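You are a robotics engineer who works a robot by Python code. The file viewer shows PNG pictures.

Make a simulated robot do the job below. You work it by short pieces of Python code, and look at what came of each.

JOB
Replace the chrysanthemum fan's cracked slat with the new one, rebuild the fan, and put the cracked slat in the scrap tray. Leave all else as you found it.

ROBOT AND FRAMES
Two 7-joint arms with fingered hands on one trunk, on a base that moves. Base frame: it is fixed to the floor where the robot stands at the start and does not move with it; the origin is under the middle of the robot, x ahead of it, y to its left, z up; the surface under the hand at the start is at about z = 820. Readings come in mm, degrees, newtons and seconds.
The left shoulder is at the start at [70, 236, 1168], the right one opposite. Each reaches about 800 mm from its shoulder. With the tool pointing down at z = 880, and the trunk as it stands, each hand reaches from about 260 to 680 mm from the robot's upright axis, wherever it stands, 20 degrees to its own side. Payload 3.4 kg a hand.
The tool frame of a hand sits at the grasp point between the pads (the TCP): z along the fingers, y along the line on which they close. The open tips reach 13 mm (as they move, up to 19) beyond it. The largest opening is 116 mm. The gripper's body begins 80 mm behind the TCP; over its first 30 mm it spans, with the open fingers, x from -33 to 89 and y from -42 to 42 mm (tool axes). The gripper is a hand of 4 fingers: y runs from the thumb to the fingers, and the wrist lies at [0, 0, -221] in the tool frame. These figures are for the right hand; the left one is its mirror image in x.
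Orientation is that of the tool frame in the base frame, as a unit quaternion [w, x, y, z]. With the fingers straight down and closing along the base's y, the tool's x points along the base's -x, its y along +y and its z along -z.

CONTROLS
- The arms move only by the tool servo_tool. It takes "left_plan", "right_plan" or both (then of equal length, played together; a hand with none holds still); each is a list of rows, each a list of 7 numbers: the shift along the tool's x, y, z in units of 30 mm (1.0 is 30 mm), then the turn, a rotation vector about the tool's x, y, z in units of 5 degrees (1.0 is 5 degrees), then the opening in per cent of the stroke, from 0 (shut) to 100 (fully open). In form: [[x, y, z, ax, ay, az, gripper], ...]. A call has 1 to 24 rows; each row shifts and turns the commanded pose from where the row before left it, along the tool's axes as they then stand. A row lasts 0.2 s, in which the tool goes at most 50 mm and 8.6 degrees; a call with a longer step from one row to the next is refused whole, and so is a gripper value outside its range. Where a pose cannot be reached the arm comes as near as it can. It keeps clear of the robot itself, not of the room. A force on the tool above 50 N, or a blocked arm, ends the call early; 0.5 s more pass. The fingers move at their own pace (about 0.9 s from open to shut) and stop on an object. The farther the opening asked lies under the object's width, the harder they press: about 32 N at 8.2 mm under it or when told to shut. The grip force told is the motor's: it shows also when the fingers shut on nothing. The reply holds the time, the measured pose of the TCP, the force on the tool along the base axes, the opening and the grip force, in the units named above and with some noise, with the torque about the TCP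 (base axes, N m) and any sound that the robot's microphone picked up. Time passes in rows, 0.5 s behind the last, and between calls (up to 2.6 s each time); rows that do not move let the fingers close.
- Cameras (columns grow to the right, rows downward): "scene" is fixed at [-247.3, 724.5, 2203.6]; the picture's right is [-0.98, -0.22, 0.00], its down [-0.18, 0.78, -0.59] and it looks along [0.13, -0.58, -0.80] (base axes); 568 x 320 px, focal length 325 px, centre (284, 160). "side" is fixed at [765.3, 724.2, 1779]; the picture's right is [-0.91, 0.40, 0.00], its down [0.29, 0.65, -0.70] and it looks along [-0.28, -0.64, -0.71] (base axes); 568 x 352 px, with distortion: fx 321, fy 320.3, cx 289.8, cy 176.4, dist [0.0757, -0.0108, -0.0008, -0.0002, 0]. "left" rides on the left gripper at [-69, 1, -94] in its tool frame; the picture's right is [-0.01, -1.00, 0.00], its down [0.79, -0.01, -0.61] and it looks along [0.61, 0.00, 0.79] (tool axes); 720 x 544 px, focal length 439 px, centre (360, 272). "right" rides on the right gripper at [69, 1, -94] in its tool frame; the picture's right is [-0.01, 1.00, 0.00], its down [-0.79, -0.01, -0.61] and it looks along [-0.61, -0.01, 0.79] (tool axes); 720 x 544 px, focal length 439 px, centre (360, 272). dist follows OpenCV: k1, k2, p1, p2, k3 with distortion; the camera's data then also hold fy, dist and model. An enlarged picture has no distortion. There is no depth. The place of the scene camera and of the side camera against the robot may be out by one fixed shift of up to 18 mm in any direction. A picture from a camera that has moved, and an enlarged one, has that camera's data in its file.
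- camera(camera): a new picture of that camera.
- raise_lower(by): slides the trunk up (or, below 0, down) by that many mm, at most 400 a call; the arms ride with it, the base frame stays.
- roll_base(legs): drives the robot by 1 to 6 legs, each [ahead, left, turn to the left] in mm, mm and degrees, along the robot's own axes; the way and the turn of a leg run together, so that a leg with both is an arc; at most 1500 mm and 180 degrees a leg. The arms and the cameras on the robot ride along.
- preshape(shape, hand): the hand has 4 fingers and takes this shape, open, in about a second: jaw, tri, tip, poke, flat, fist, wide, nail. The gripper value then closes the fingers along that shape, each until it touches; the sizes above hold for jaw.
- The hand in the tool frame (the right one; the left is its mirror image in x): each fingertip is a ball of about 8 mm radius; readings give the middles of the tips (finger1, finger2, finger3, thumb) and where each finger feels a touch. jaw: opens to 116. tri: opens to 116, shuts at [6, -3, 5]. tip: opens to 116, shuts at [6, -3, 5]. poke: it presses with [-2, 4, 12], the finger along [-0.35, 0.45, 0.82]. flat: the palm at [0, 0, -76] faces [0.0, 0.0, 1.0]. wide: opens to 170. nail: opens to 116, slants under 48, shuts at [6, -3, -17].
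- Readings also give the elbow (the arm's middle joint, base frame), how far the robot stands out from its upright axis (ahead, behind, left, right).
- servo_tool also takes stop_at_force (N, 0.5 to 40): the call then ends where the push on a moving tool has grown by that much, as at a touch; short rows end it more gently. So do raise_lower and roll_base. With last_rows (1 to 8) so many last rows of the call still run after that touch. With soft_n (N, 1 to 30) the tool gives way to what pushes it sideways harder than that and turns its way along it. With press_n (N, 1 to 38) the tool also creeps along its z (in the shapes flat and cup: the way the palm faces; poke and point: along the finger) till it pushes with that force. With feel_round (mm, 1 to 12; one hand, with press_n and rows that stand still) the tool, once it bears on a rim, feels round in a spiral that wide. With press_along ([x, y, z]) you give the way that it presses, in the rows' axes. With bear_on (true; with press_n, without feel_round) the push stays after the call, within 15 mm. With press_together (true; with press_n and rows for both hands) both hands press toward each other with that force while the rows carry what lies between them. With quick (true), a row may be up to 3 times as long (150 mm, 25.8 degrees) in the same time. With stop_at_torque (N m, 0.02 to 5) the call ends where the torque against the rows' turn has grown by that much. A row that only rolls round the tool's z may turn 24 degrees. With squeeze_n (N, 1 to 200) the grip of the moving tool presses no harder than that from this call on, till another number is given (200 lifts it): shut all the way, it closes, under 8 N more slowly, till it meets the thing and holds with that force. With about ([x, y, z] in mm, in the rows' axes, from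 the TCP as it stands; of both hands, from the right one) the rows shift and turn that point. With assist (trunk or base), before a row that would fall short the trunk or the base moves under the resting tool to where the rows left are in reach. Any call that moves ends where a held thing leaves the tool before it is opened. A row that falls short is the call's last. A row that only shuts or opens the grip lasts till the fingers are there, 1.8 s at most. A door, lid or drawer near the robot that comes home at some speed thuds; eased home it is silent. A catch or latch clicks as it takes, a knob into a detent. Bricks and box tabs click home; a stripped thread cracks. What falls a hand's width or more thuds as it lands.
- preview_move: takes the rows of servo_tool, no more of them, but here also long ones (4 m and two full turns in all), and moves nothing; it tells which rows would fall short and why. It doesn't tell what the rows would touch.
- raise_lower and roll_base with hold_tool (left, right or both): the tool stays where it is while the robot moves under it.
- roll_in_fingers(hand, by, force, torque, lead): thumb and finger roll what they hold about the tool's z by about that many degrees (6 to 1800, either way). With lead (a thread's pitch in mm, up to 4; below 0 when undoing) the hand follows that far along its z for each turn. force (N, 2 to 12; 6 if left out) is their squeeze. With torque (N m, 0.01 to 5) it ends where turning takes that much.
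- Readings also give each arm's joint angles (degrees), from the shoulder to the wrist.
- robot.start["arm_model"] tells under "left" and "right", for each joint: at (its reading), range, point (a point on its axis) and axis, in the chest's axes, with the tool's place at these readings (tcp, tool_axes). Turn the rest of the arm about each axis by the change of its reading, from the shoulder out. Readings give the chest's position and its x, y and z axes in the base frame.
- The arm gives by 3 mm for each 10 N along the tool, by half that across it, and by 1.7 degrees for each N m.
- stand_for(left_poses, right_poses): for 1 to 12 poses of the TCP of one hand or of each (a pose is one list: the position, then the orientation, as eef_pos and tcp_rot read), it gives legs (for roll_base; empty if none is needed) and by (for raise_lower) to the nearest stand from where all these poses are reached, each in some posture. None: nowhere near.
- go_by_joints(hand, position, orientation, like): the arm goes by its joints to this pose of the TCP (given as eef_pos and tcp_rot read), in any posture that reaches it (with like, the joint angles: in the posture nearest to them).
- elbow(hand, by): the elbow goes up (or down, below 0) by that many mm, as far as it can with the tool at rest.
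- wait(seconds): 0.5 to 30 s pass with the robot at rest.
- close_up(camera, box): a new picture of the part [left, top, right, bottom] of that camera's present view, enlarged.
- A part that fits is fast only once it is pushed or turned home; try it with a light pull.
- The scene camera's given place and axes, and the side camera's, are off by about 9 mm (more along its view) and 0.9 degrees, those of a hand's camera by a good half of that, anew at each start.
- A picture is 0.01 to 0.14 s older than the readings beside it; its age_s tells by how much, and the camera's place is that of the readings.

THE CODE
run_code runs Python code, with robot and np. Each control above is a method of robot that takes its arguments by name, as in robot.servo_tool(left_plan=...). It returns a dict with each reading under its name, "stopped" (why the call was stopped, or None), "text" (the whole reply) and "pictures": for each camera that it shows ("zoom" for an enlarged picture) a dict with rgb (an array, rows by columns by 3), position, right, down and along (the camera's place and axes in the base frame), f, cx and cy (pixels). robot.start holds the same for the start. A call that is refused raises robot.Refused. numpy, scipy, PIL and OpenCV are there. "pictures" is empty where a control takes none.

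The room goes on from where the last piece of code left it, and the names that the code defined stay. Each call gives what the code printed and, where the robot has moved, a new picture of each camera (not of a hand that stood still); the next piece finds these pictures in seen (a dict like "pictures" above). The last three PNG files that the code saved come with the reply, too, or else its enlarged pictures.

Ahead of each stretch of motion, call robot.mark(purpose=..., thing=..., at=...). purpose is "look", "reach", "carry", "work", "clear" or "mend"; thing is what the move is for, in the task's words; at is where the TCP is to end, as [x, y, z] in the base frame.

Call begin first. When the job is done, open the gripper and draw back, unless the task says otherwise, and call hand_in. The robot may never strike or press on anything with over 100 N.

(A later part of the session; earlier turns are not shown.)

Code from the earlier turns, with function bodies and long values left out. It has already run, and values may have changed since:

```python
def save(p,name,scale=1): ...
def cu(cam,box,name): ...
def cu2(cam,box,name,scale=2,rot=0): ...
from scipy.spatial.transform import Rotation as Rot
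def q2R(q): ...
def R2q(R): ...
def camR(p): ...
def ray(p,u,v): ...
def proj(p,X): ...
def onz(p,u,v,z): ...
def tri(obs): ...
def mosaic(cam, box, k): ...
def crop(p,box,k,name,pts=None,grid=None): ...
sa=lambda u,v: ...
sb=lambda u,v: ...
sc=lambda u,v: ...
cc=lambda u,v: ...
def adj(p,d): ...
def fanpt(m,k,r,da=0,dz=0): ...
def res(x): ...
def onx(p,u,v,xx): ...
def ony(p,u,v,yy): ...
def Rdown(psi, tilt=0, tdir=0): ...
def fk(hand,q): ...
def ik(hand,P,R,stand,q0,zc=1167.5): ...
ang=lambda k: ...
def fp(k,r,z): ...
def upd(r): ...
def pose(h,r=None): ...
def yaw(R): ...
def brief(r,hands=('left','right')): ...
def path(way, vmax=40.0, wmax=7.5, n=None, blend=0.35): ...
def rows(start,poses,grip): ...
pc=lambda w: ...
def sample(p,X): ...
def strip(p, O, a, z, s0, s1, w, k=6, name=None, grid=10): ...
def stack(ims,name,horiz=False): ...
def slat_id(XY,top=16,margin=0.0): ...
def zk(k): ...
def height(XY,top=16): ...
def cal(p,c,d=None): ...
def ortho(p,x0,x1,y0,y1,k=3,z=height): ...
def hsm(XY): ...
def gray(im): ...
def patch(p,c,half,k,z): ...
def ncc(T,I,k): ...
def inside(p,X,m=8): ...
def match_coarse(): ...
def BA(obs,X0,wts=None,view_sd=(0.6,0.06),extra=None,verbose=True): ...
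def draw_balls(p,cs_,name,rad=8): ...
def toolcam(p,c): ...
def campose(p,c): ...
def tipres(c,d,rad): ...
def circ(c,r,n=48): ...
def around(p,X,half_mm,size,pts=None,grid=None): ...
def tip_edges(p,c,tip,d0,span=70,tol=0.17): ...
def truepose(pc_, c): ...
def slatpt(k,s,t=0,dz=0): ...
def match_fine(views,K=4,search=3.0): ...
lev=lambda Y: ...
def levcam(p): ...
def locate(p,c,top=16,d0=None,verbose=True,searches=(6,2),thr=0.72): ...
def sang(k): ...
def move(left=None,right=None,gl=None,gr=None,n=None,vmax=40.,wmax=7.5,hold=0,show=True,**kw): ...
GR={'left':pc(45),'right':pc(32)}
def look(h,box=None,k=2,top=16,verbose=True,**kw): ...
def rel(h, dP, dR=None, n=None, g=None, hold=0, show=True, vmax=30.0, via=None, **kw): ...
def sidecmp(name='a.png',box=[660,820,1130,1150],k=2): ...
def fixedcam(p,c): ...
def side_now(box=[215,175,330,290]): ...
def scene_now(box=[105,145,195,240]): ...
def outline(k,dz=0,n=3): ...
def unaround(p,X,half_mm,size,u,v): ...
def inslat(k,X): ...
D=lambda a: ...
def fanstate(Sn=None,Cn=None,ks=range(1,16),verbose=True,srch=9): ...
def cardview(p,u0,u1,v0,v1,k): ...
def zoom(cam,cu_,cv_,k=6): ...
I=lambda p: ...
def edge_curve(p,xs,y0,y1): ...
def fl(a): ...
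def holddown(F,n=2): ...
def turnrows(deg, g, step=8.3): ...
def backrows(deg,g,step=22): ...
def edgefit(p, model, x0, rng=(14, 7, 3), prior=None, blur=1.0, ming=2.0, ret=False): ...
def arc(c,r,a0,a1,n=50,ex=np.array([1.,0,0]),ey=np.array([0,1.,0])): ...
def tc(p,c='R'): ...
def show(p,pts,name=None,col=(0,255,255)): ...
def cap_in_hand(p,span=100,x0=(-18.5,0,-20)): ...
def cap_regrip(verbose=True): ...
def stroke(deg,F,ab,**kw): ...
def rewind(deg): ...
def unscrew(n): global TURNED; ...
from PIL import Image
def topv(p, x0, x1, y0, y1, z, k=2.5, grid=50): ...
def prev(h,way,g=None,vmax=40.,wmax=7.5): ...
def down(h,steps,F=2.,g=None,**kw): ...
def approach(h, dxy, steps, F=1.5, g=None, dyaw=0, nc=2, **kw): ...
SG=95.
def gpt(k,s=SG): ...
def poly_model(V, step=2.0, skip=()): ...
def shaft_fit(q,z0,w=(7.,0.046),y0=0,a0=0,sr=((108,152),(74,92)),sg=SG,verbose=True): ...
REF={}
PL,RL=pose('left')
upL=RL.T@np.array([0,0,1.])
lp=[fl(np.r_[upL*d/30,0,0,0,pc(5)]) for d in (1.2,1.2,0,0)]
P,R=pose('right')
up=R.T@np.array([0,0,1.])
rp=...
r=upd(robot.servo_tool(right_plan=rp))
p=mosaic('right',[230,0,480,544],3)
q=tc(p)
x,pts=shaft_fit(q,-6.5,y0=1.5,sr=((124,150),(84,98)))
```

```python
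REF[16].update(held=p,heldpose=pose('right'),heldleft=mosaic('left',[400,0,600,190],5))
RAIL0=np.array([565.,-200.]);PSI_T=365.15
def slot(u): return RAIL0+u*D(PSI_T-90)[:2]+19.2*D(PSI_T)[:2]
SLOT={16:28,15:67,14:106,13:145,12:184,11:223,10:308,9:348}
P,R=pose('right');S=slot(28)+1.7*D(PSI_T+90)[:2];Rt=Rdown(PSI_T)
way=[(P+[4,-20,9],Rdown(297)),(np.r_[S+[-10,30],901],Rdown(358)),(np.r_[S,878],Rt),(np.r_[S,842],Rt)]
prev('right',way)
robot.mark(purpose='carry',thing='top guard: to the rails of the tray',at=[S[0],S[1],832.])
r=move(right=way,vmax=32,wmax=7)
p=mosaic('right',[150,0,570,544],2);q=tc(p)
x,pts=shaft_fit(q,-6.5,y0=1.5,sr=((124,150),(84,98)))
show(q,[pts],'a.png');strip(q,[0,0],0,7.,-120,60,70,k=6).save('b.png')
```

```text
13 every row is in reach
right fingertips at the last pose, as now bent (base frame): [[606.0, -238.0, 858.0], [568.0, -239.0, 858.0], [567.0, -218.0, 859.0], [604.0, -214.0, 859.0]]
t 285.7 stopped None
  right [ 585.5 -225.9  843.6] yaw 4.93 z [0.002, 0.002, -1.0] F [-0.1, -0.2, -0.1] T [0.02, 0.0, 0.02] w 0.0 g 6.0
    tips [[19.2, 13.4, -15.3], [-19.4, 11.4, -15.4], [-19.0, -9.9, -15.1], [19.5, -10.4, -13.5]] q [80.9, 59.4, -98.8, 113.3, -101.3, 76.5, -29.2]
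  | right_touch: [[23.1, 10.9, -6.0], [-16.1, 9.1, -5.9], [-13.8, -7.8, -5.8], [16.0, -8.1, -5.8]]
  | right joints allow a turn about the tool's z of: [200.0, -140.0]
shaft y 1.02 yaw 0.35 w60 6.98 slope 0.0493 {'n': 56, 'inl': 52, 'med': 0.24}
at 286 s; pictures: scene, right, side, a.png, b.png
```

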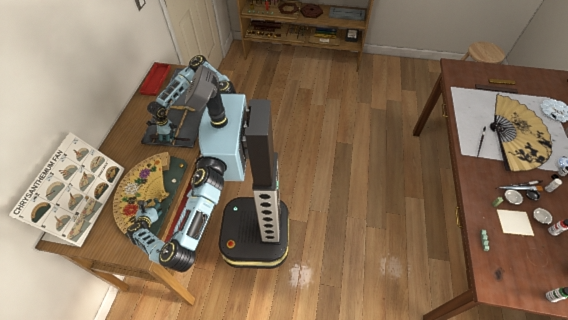

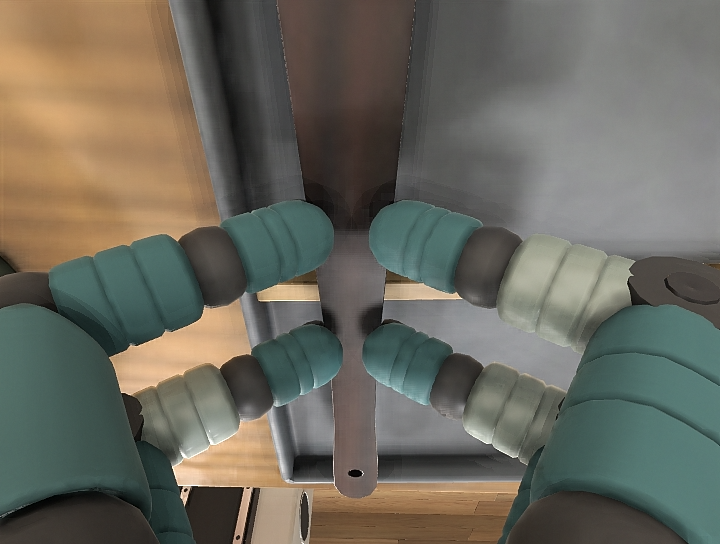

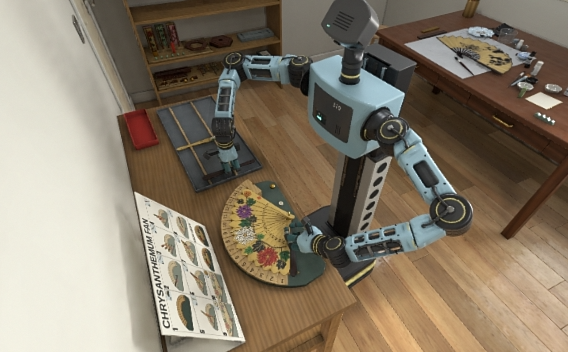

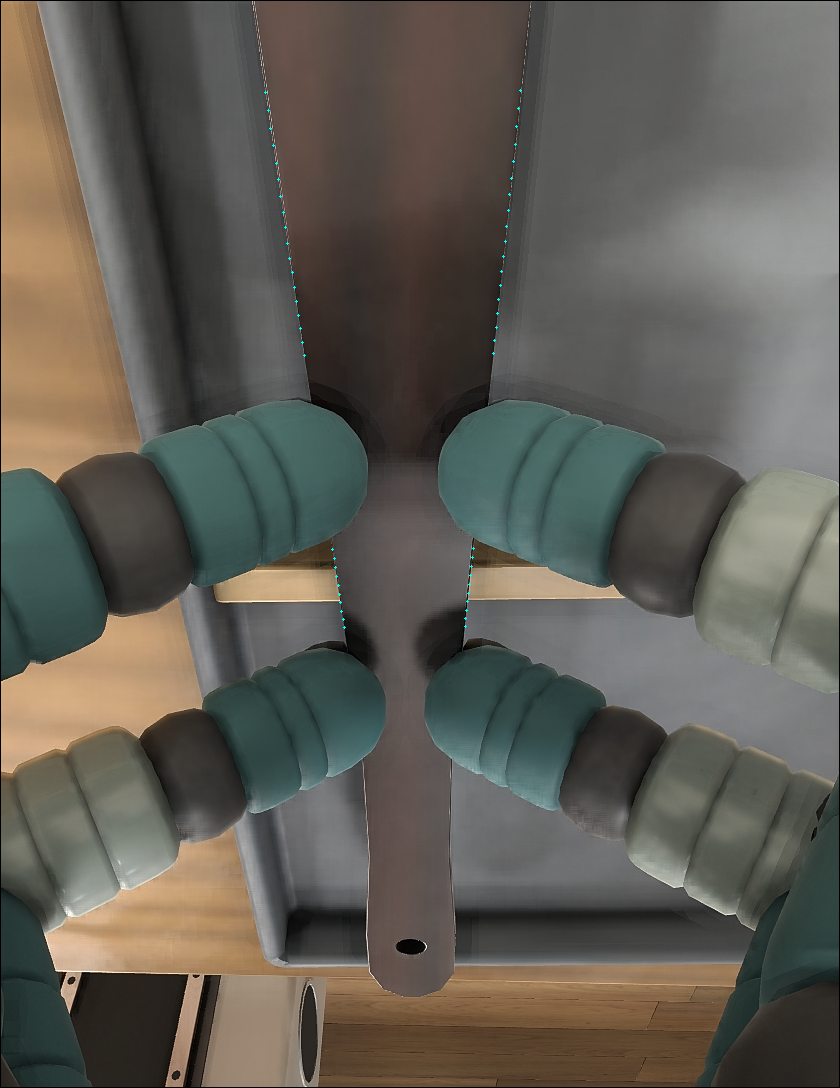

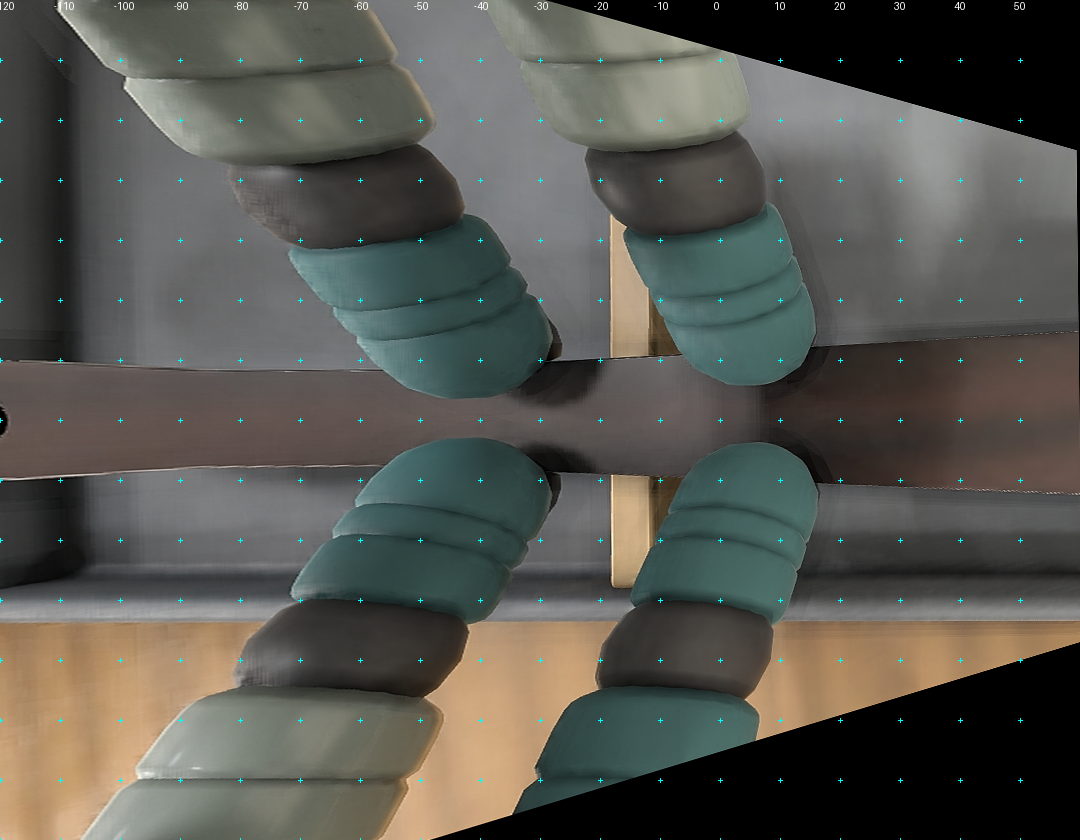

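```python
r=approach('right',[0.8,0],[3,3,2.5,1.5,1,0.8,0.8,0.8,0.8,0.8,0.8,0.8],F=2.);brief(r,('right',))
p=mosaic('right',[150,0,570,544],2);q=tc(p)
x,pts=shaft_fit(q,-6.5,y0=1.0,sr=((124,150),(84,98)))
show(q,[pts],'a.png')
```

```text
t 288.5 stopped stopped in row 12 (right hand): the force on the tool changed by as much as was asked; the commanded pose now lies on the row's line, as far along as the tool got
  right [ 586.9 -226.9  828.7] yaw 4.93 z [0.006, 0.002, -1.0] F [-0.8, -0.6, 0.7] T [-0.01, -0.04, 0.04] w 0.0 g 6.1
    tips [[18.5, 13.3, -14.3], [-19.1, 12.2, -14.0], [-19.2, -8.9, -15.1], [18.6, -9.9, -14.6]] q [79.4, 58.6, -99.4, 112.0, -102.7, 74.9, -29.2]
  | right_touch: [[23.2, 11.8, -6.0], [-17.1, 9.9, -6.1], [-14.3, -6.8, -7.2], [16.5, -8.1, -6.8]]
  | right joints allow a turn about the tool's z of: [200.0, -140.0]
  | stopped in row 12 (right hand): the force on the tool changed by as much as was asked; the commanded pose now lies on the row's line, as far along as the tool got
shaft y 1.44 yaw 0.41 w60 6.90 slope 0.0518 {'n': 56, 'inl': 51, 'med': 0.17}
at 289 s; pictures: scene, right, side, a.png
```

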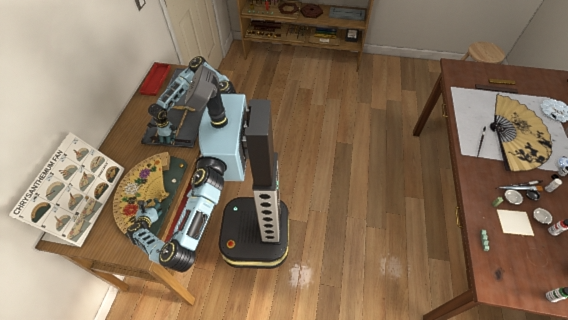

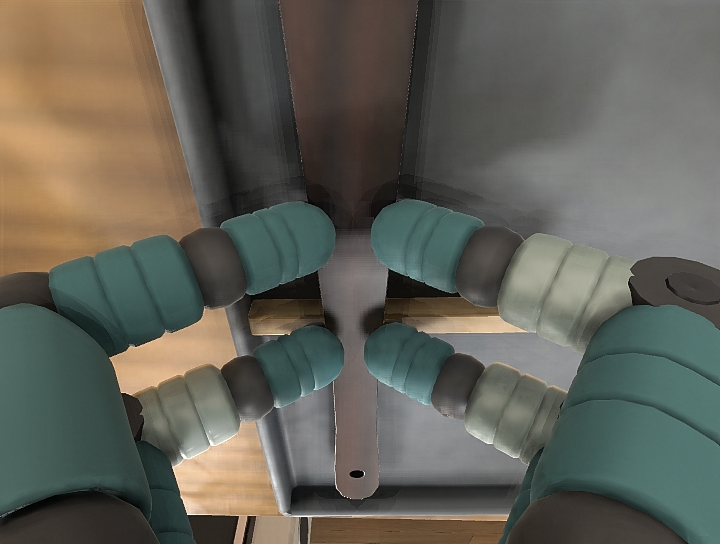

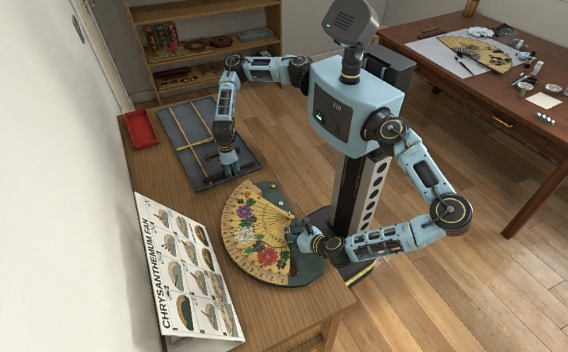

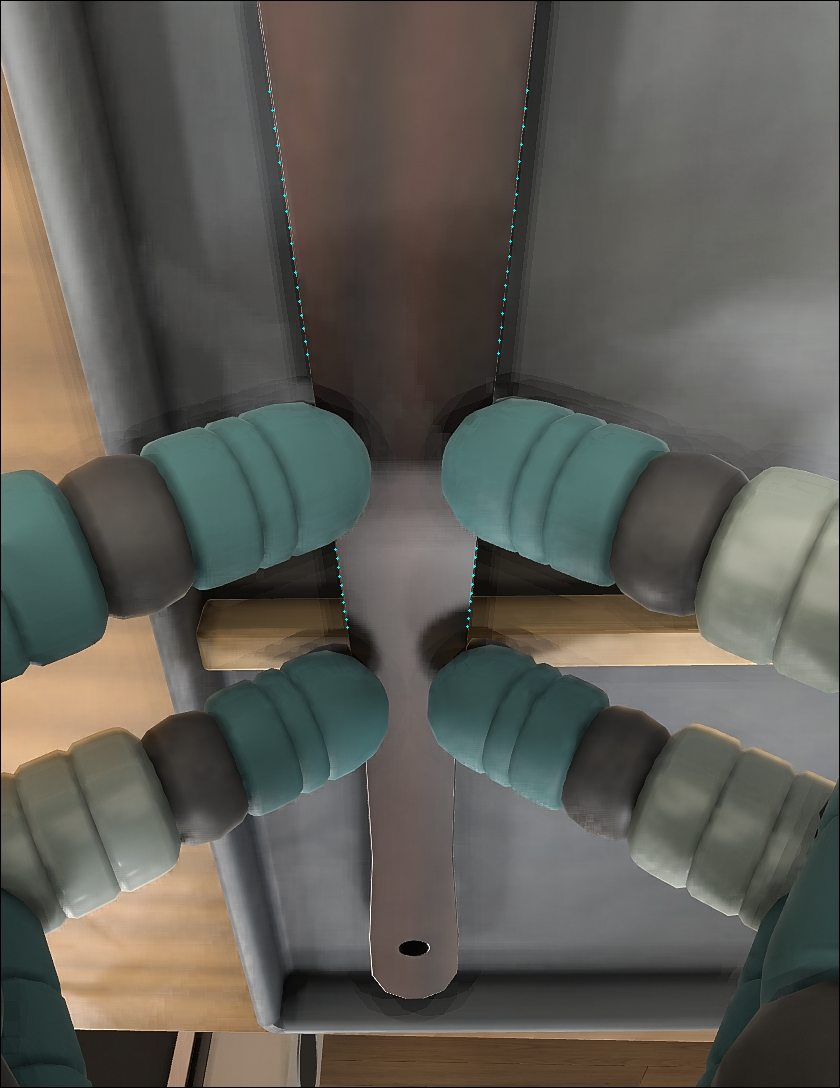

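```python
PARK={}
def release(k,name,w=16):
    P,R=pose('right')
    robot.mark(purpose='clear',thing=name,at=P.tolist())
    r=upd(robot.servo_tool(right_plan=[[0]*6+[pc(w)]]));GR['right']=pc(w)
    p=mosaic('right',[230,0,480,544],3);return r,p
r,p=release(16,'top guard');q=tc(p)
x,pts=shaft_fit(q,-6.5,y0=1.4,sr=((124,150),(84,98)))
PARK[16]=dict(pose=pose('right'),p=p,x=x);im1=show(q,[pts])
def to_fan(k,zh,name,g):
    P,R=pose('right');G=gpt(k);Rg=Rdown(sang(k)+360);a0=yaw(R)%360;a0=a0+360 if a0<100 else a0;a1=sang(k)+360
    d=G-P[:2];d/=np.linalg.norm(d)
    way=[(np.r_[P[:2],856],R),(np.r_[P[:2]+25*d,890],Rdown(a0+0.1*(a1-a0))),(np.r_[G-15*d,max(893,zh+14)],Rdown(a0+0.95*(a1-a0))),(np.r_[G,zh],Rg)]
    robot.mark(purpose='reach',thing=name,at=[G[0],G[1],zh-11])
    return move(right=way,gr=g,vmax=38,wmax=7.5)
r=to_fan(15,875.,'slat 15',pc(17))
p=mosaic('right',[230,0,480,544],3);q=tc(p)
REF[15]=dict(hover=p,hoverpose=pose('right'),left=mosaic('left',[400,0,600,190],5),side=side_now())
stack([im1,I(p)],'a.png',True)
strip(q,[-SG,0],0,2.5,-30,160,25,k=7).save('b.png');I(REF[15]['left']).save('c.png')
```

```text
shaft y 1.09 yaw 0.45 w60 6.86 slope 0.0522 {'n': 56, 'inl': 54, 'med': 0.26}
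t 292.8 stopped None
  right [517.   22.8 873.9] yaw -57.64 z [0.004, -0.005, -1.0] F [0.8, 0.0, -0.1] T [-0.01, 0.02, -0.04] w 16.5 g 0.0
    tips [[18.3, 15.3, -16.6], [-19.5, 16.5, -17.0], [-19.5, -15.7, -16.4], [19.5, -15.8, -16.6]] q [80.1, 13.2, -93.2, 97.0, -100.6, 86.1, 62.3]
  | right joints allow a turn about the tool's z of: [110.0, -230.0]
at 293 s; pictures: scene, right, side, a.png, b.png, c.png
```

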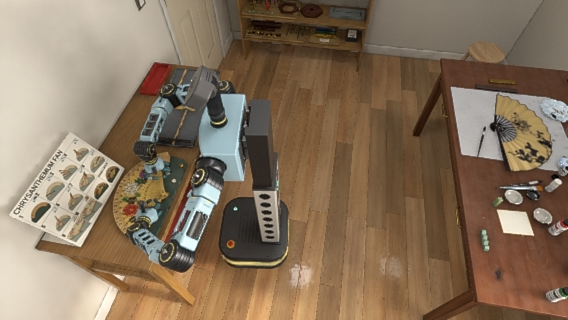

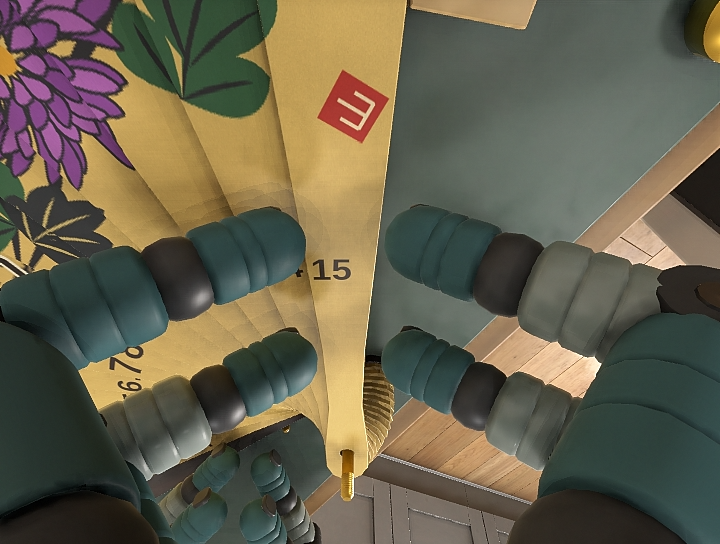

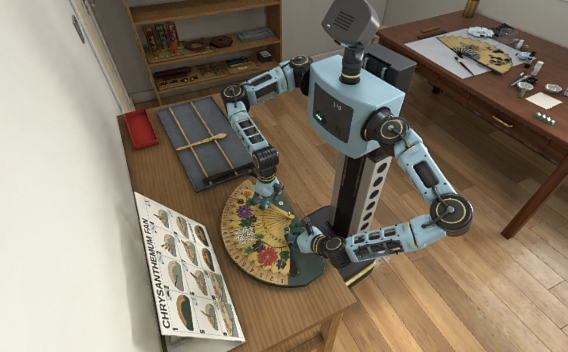

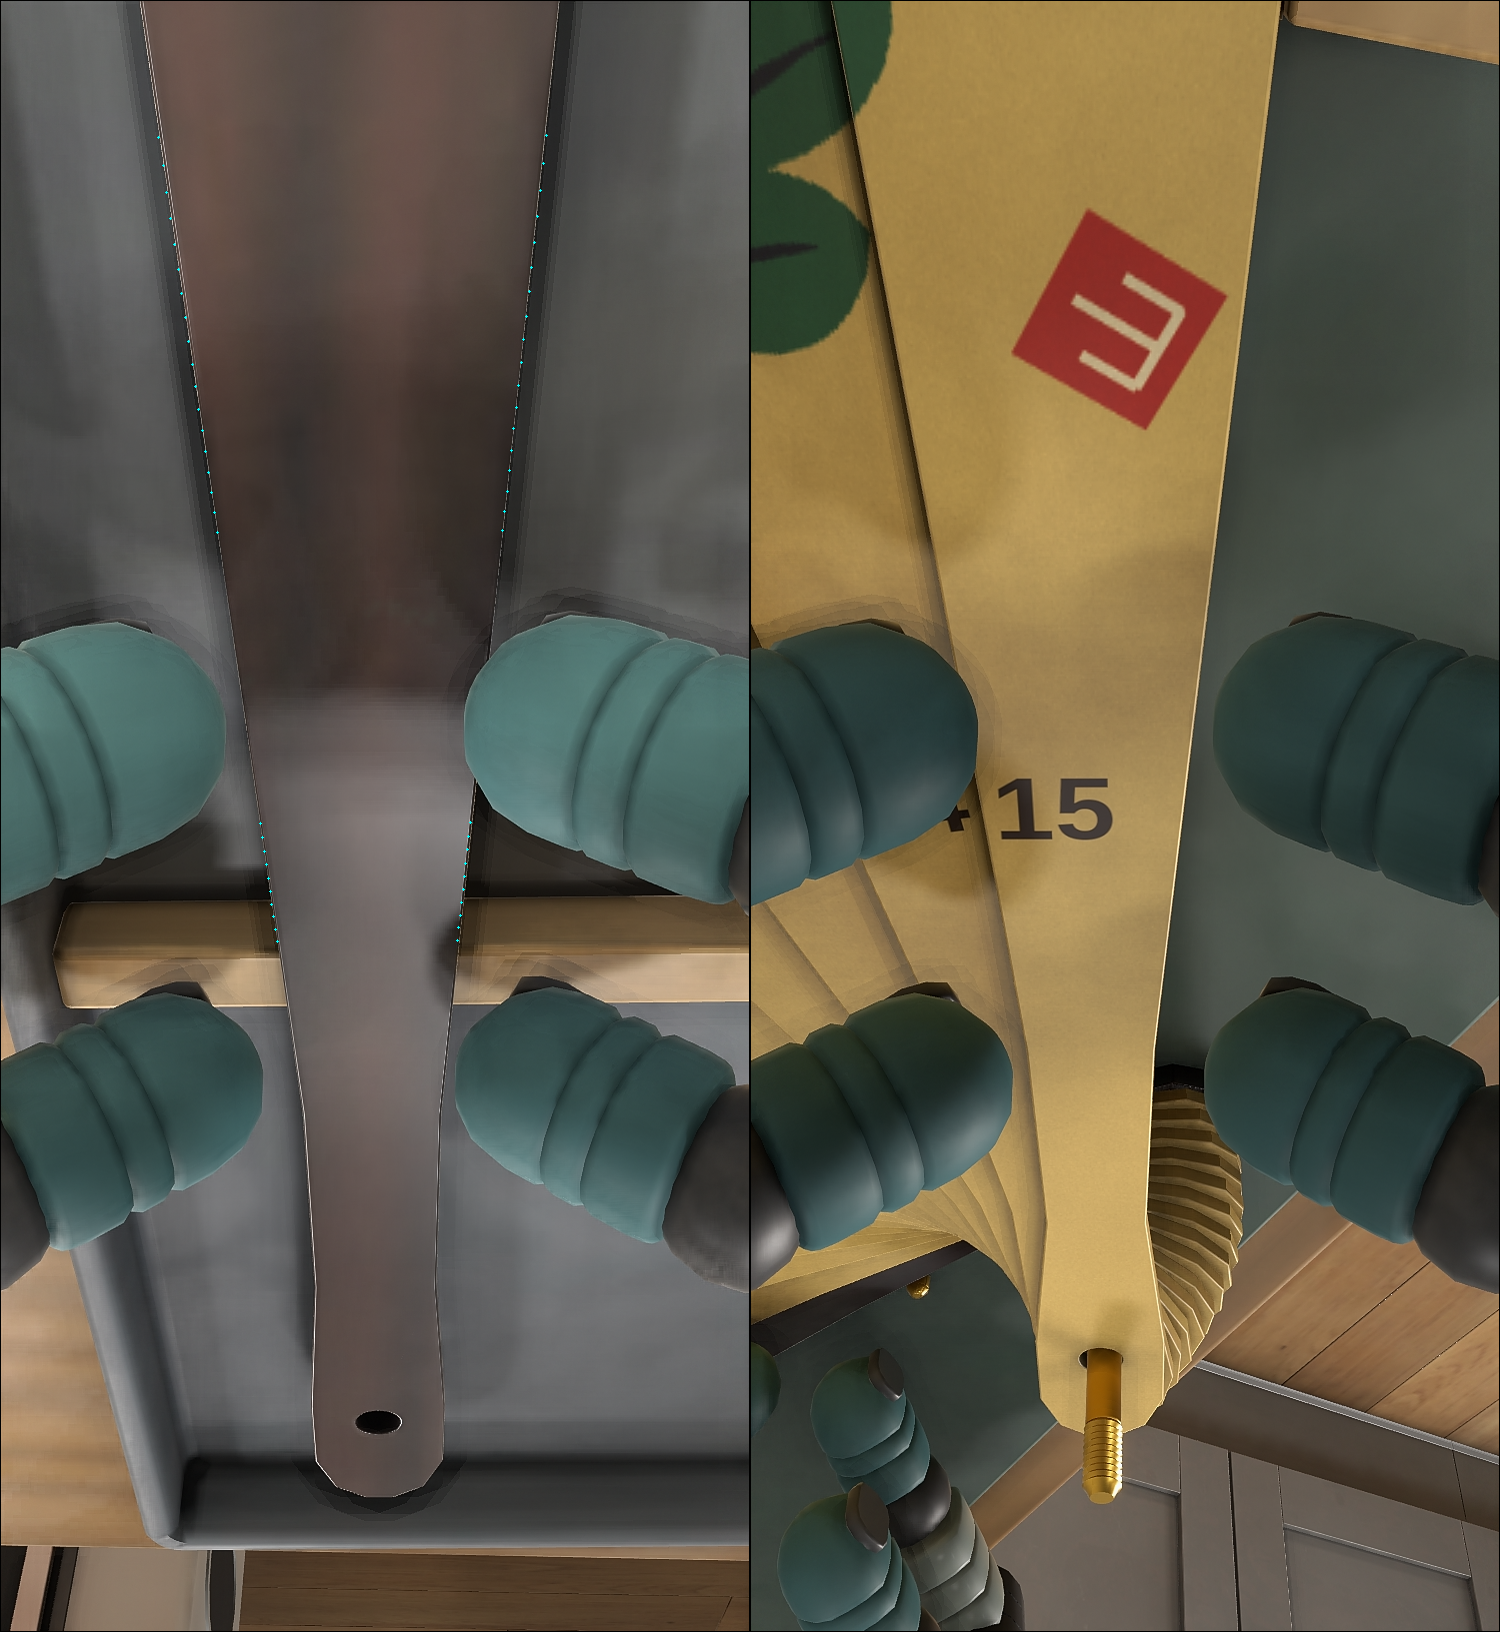

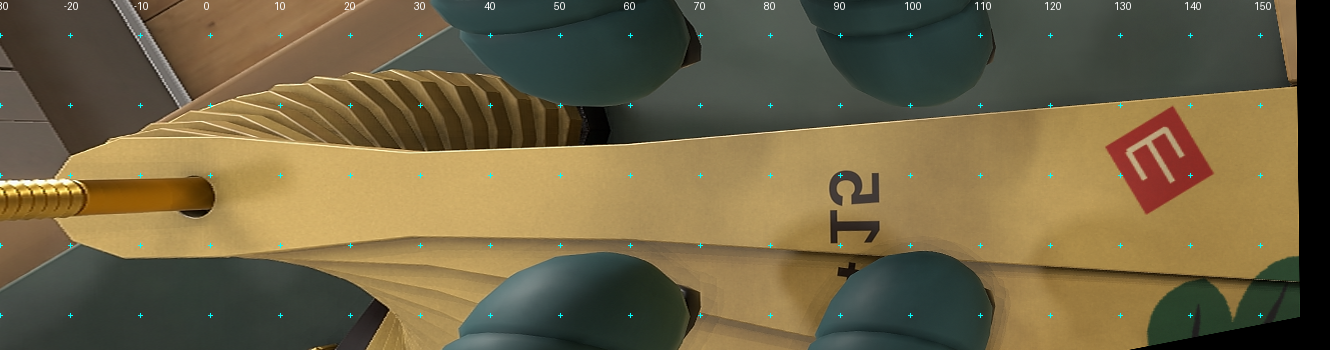

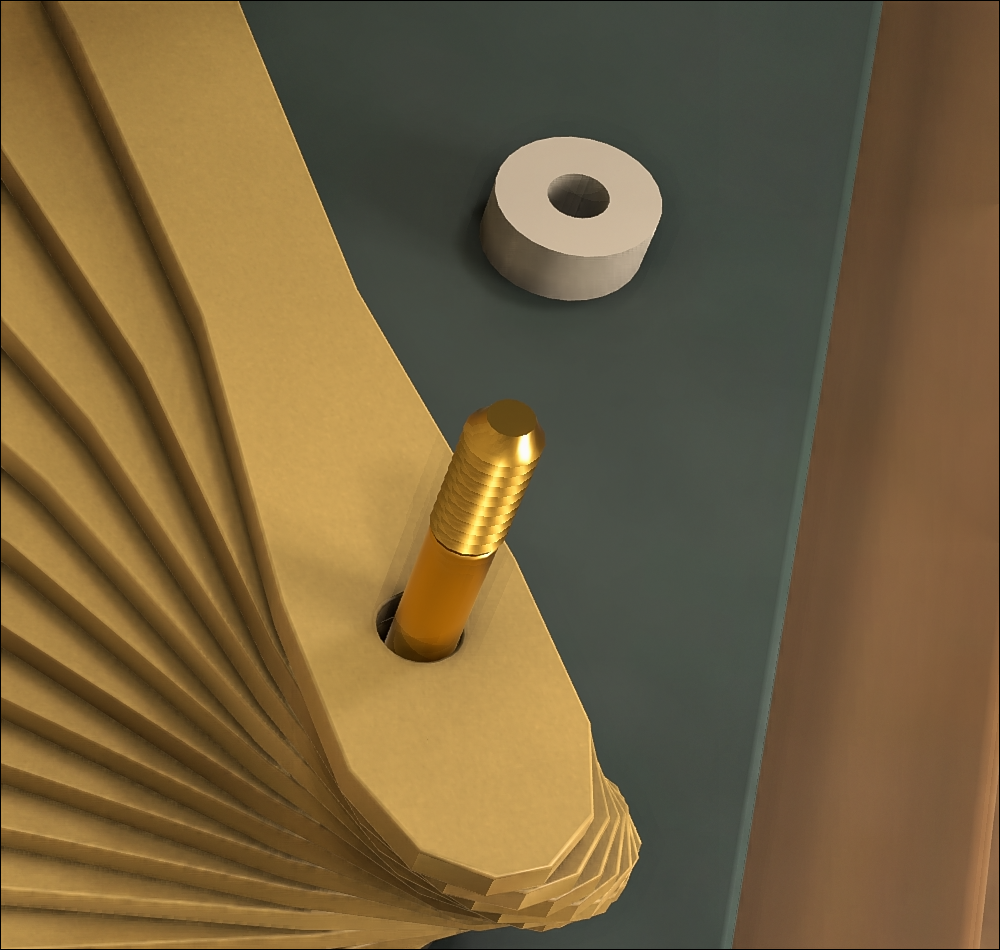

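```python
SH={'slat':dict(V=np.array([[-20.3,1.6],[-17.5,5.7],[-10,8.5],[8,8.4],[31,6.1],[62,6.8],[185,16.]]),rh=3.1,th=2.3),
    'guard':dict(V=np.array([[-20.3,1.6],[-17.5,5.7],[-10,8.5],[8,8.4],[31,6.9],[62,7.0],[195,13.7]]),rh=3.1,th=4.)}
def shape_pts(V,rh,ranges,step=1.0,hole=(0,360),sides=(1,-1)):
    X=[];Tn=[]
    for sg_ in sides:
        Pp,Tt=poly_model(V*[1,sg_],step) if False else polyfix(V*[1,sg_],step)
        X.append(Pp);Tn.append(Tt)
    X=np.vstack(X);Tn=np.vstack(Tn);s0=np.concatenate([polyfix(SH['slat']['V'],step)[0][:,0]]*len(sides))
    ok=np.zeros(len(X),bool)
    for a,b in ranges: ok|=(s0>=a)&(s0<=b)
    X=np.c_[X[ok],np.zeros(ok.sum())];Tn=np.c_[Tn[ok],np.zeros(ok.sum())]
    if hole:
        A,B=arc([0,0,0],rh,hole[0],hole[1],int(abs(hole[1]-hole[0])/10));X=np.vstack([X,A]);Tn=np.vstack([Tn,B])
    return X,Tn
NSEG=[6,10,18,16,20,70]
def polyfix(V,step=1):
    Pp=[];Tt=[]
    for a,b,n in zip(V[:-1],V[1:],NSEG):
        L=np.linalg.norm(b-a);m=min(0.2,0.8/L)
        for f_ in np.linspace(m,1-m,n): Pp.append(a+f_*(b-a));Tt.append((b-a)/L)
    return np.array(Pp),np.array(Tt)
def posed(X,Tn,x):
    # x: hole xyz, yaw, pitch (about y), roll (about x), degrees
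    Rm=Rot.from_euler('ZYX',x[3:6],degrees=True).as_matrix();return X@Rm.T+x[:3],Tn@Rm.T
RR=((-18,52),(74,86),(118,152))
def mk(v): return np.array([[-20.3+v[0],1.6],[-17.5+v[1],5.7+v[2]],[-10+v[3],8.5+v[4]],[8+v[5],8.4+v[6]],[31+v[7],6.1+v[8]],[62+v[9],6.8+v[10]],[185,16+v[11]]])
def m_(y):
    X,Tn=shape_pts(mk(y[4:16]),3.1+y[16],((-18,92),(114,152)),hole=(-130,130));return posed(X,Tn,np.r_[y[0],y[1],2.0,y[2],0*y[3],0])
y,info=edgefit(q,m_,np.r_[-96.3,-3.1,0.7,0,np.zeros(13)],rng=(10,5,2.5),prior=np.r_[3,3,2,1,.1,.5,.5,.5,.5,2,.5,2,.5,2,.5,1,.3]);print(y,info);print(mk(y[4:16]))
im=show(q,[m_(y)[0]]);im.crop((200,1000,560,1560)).resize((1080,1680),Image.BICUBIC).save('a.png')
pl=REF[15]['left'];ql=cal(pl,'L');print(ql['position'],campose(pl,'L')[0],pose('left')[0])
print('hole ray',onz(ql,421,625,873.),'tip',onz(ql,513,418,891.))
```

```text
[-96.39  -3.02   0.63   0.    -0.    -0.12   0.21  -0.22   0.16  -4.8    0.24   0.67  -0.09  -0.32  -0.03   0.03  -0.14] {'n': 232, 'inl': 227, 'med': 0.2}
[[-20.3    1.6 ]
 [-17.62   5.91]
 [-10.22   8.66]
 [  3.2    8.64]
 [ 31.67   6.01]
 [ 61.68   6.77]
 [185.    16.03]]
[477.53 211.87 985.94] [489.44 168.91 869.4 ] [489.  169.9 868.8]
hole ray [469.31 104.64 873.  ] tip [468.8  105.27 891.  ]
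at 293 s; pictures: a.png
```

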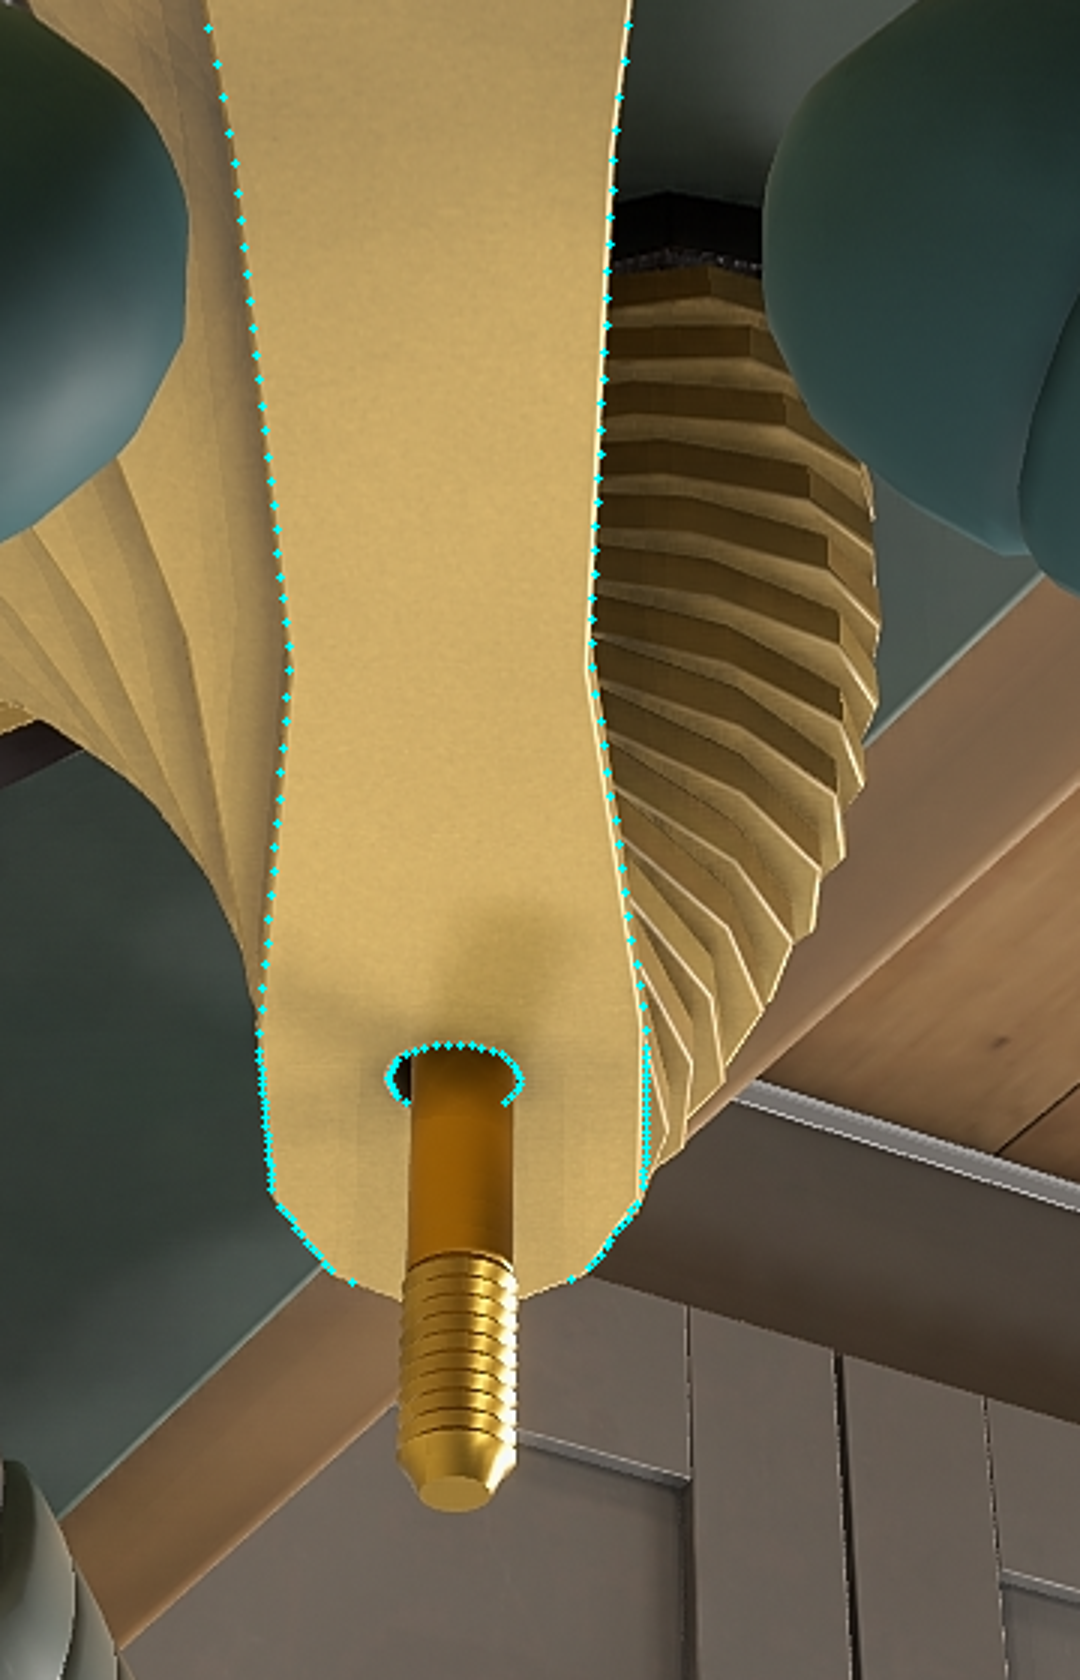

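```python
SH['slat']['V']=mk(y[4:16]);SH['slat']['rh']=2.97
SH['guard']['V']=np.array([[-20.3,1.6],[-17.62,5.91],[-10.22,8.66],[3.2,8.64],[31.7,6.95],[61.7,7.0],[195,13.8]])
def fit_r(q,kind,x0,ranges=((-18,56),(84,96),(126,150)),hole=(-130,130),prior=(3,3,1.,1.5,0.4),rng=(14,6,2.5),verbose=True):
    S_=SH[kind];X,Tn=shape_pts(S_['V'],S_['rh'],ranges,hole=hole)
    mod=lambda x:posed(X,Tn,np.r_[x,0])
    x,info=edgefit(q,mod,x0,rng=rng,prior=prior)
    g=posed(np.array([[-x[0],0,0]]),np.zeros((1,3)),np.r_[x,0])[0][0]
    if verbose: print('  hole',x[:3],'yaw %.2f pitch %.2f'%(x[3],x[4]),'| at grip y %.2f z %.2f'%(g[1],g[2]),info)
    return x,g,info,mod(x)[0]
def fit_l(ql,kind,x0,ranges=((-21,45),),hole=(0,360),prior=(3,3,2.,2,0.5,0.5),rng=(25,10,4,2.5),verbose=True):
    S_=SH[kind];X,Tn=shape_pts(S_['V'],S_['rh'],ranges,hole=hole)
    mod=lambda x:posed(X,Tn,x)
    x,info=edgefit(ql,mod,x0,rng=rng,prior=prior)
    if verbose: print('  L: hole',x[:3],'yaw %.2f pitch %.2f roll %.2f'%tuple(x[3:]),info)
    return x,info,mod(x)[0]
xl,info,ptl=fit_l(ql,'slat',np.r_[469.3,104.6,873,sang(15),0,0],hole=(75,285),rng=(10,5,2.5))
iml=show(ql,[ptl])
x,g,info,pts=fit_r(q,'slat',[-96.4,-3,2,0.6,0],ranges=((-18,92),(114,152)))
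REF[15].update(xl=xl,xh=x)
r=approach('right',[0,g[1]*0.85],[3,3,2.5,1.5,1,0.8,0.8,0.8,0.8,0.8,0.8,0.8],F=2.,dyaw=-x[3]*0.8);brief(r,('right',))
p=mosaic('right',[230,0,480,544],3);q=tc(p)
x,g,info,pts=fit_r(q,'slat',[-96.4,0,-10.5,0,0])
REF[15].update(touch=p,touchpose=pose('right'),xt=x)
show(q,[pts],'a.png');iml.save('b.png')
```

```text
L: hole [468.93  99.61 867.41] yaw -57.87 pitch -0.89 roll 1.08 {'n': 138, 'inl': 123, 'med': 0.38}
  hole [-96.43  -3.02   2.02] yaw 0.63 pitch -0.00 | at grip y -1.97 z 2.02 {'n': 230, 'inl': 226, 'med': 0.22}
t 295.5 stopped stopped in row 11 (right hand): the force on the tool changed by as much as was asked; the commanded pose now lies on the row's line, as far along as the tool got
  right [518.3  24.1 863.3] yaw -58.00 z [0.001, -0.003, -1.0] F [0.8, 0.4, 2.8] T [0.0, -0.02, 0.02] w 16.8 g 0.0
    tips [[18.3, 15.3, -16.6], [-19.5, 16.5, -17.0], [-19.1, -16.6, -18.1], [18.8, -17.4, -16.5]] q [79.0, 12.9, -94.0, 95.7, -101.5, 84.9, 62.0]
  | right_touch: [-, -, -, [18.3, -13.7, -9.2]]
  | right joints allow a turn about the tool's z of: [110.0, -230.0]
  | stopped in row 11 (right hand): the force on the tool changed by as much as was asked; the commanded pose now lies on the row's line, as far along as the tool got
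  hole [-97.58   1.76  -9.59] yaw -0.83 pitch 0.03 | at grip y 0.36 z -9.64 {'n': 186, 'inl': 164, 'med': 0.35}
at 299 s; pictures: scene, right, side, a.png, b.png
```

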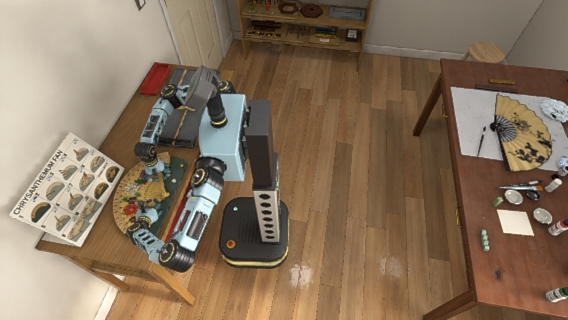

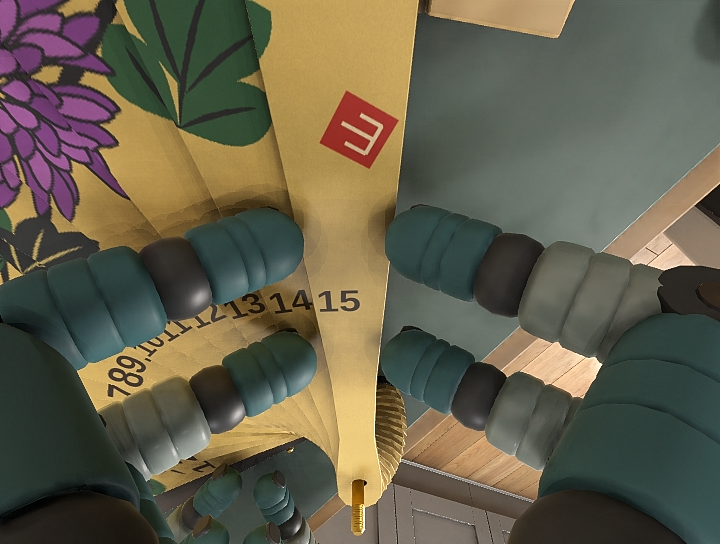

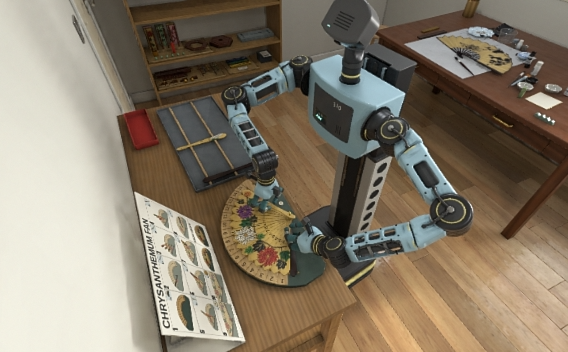

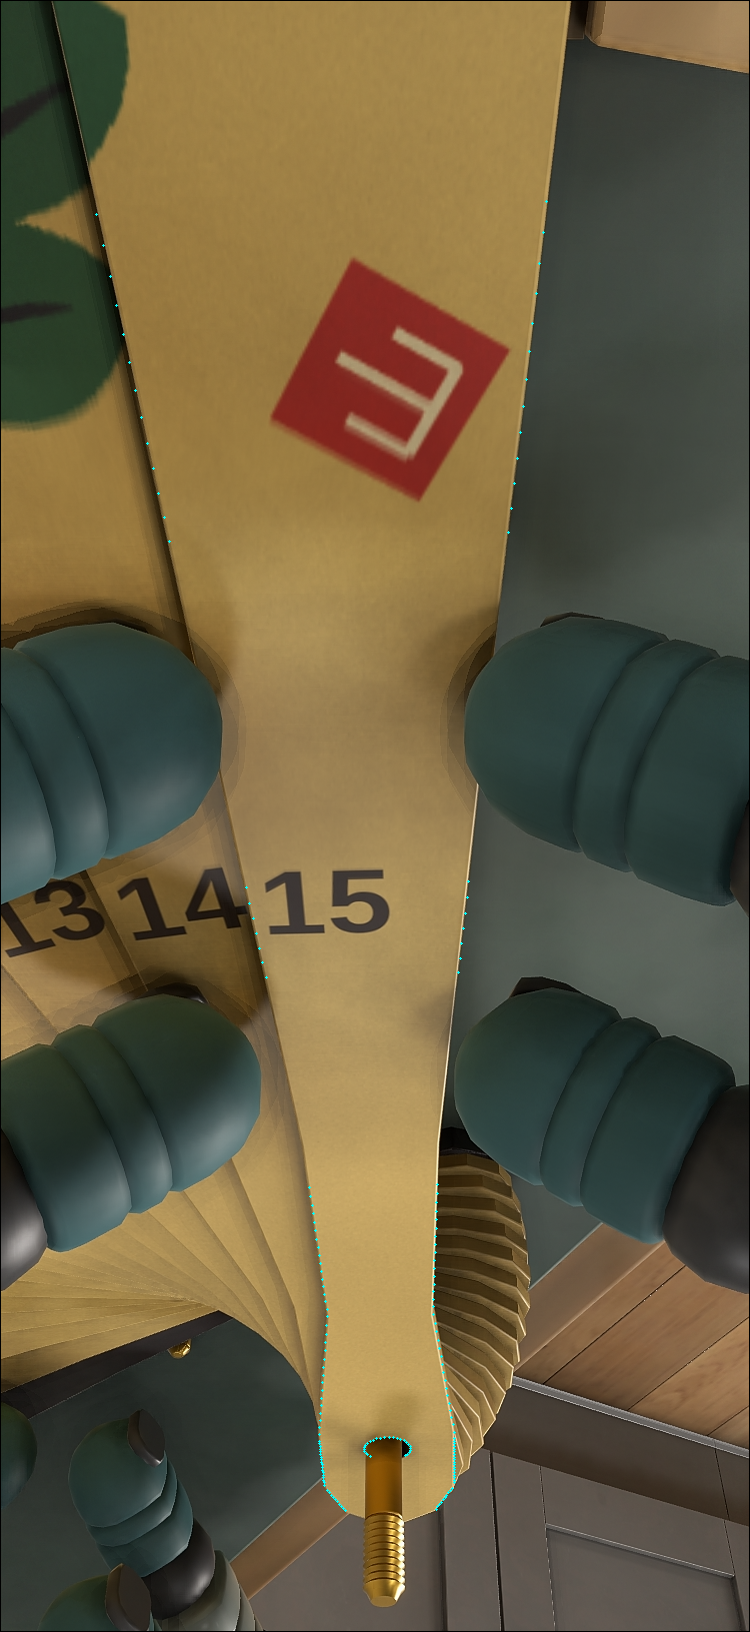

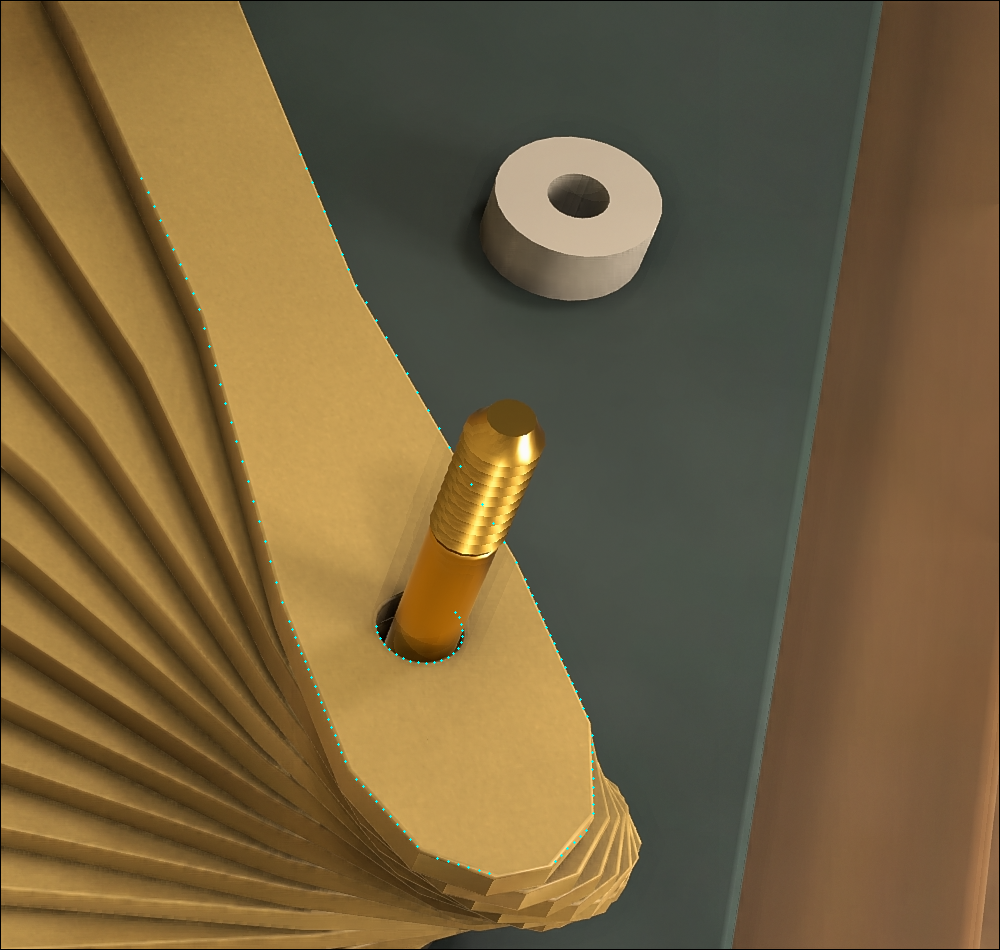

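```python
def pinch(name,sq=6,F=2.,n=4):
    P,R=pose('right')
    robot.mark(purpose='reach',thing=name+': pinch',at=P.tolist())
    r=upd(robot.servo_tool(right_plan=[[0]*7]*n,squeeze_n=sq,press_n=F));GR['right']=0.
    return r
r=pinch('slat 15');brief(r,('right',))
p=mosaic('right',[230,0,480,544],3);q=tc(p)
x,g,info,pts=fit_r(q,'slat',[-97,1,-7,-0.3,0])
REF[15].update(grip=p,grippose=pose('right'),xg=x)
stack([show(q,[pts]),I(mosaic('left',[400,0,600,190],5))],'a.png',True)
```

```text
t 301.8 stopped None
  right [518.9  24.2 862. ] yaw -58.00 z [-0.002, -0.003, -1.0] F [0.1, 0.2, 0.1] T [0.02, 0.03, -0.04] w 0.0 g 6.1
    tips [[18.6, 4.6, -18.4], [-19.4, 3.2, -20.2], [-18.8, -6.4, -19.2], [18.2, -4.7, -18.6]] q [78.9, 12.9, -94.0, 95.7, -101.5, 84.8, 62.0]
  | left_mean force: [0.1, 0.04, 0.06]
  | right_mean force: [0.14, 0.06, 1.29]
  | right_touch: [[19.7, 4.9, -14.3], -, [-17.2, -5.1, -14.1], -]
  | right joints allow a turn about the tool's z of: [110.0, -230.0]
  hole [-96.11   1.94 -10.7 ] yaw -0.76 pitch 0.74 | at grip y 0.67 z -11.93 {'n': 163, 'inl': 125, 'med': 0.56}
at 302 s; pictures: scene, right, side, a.png
```

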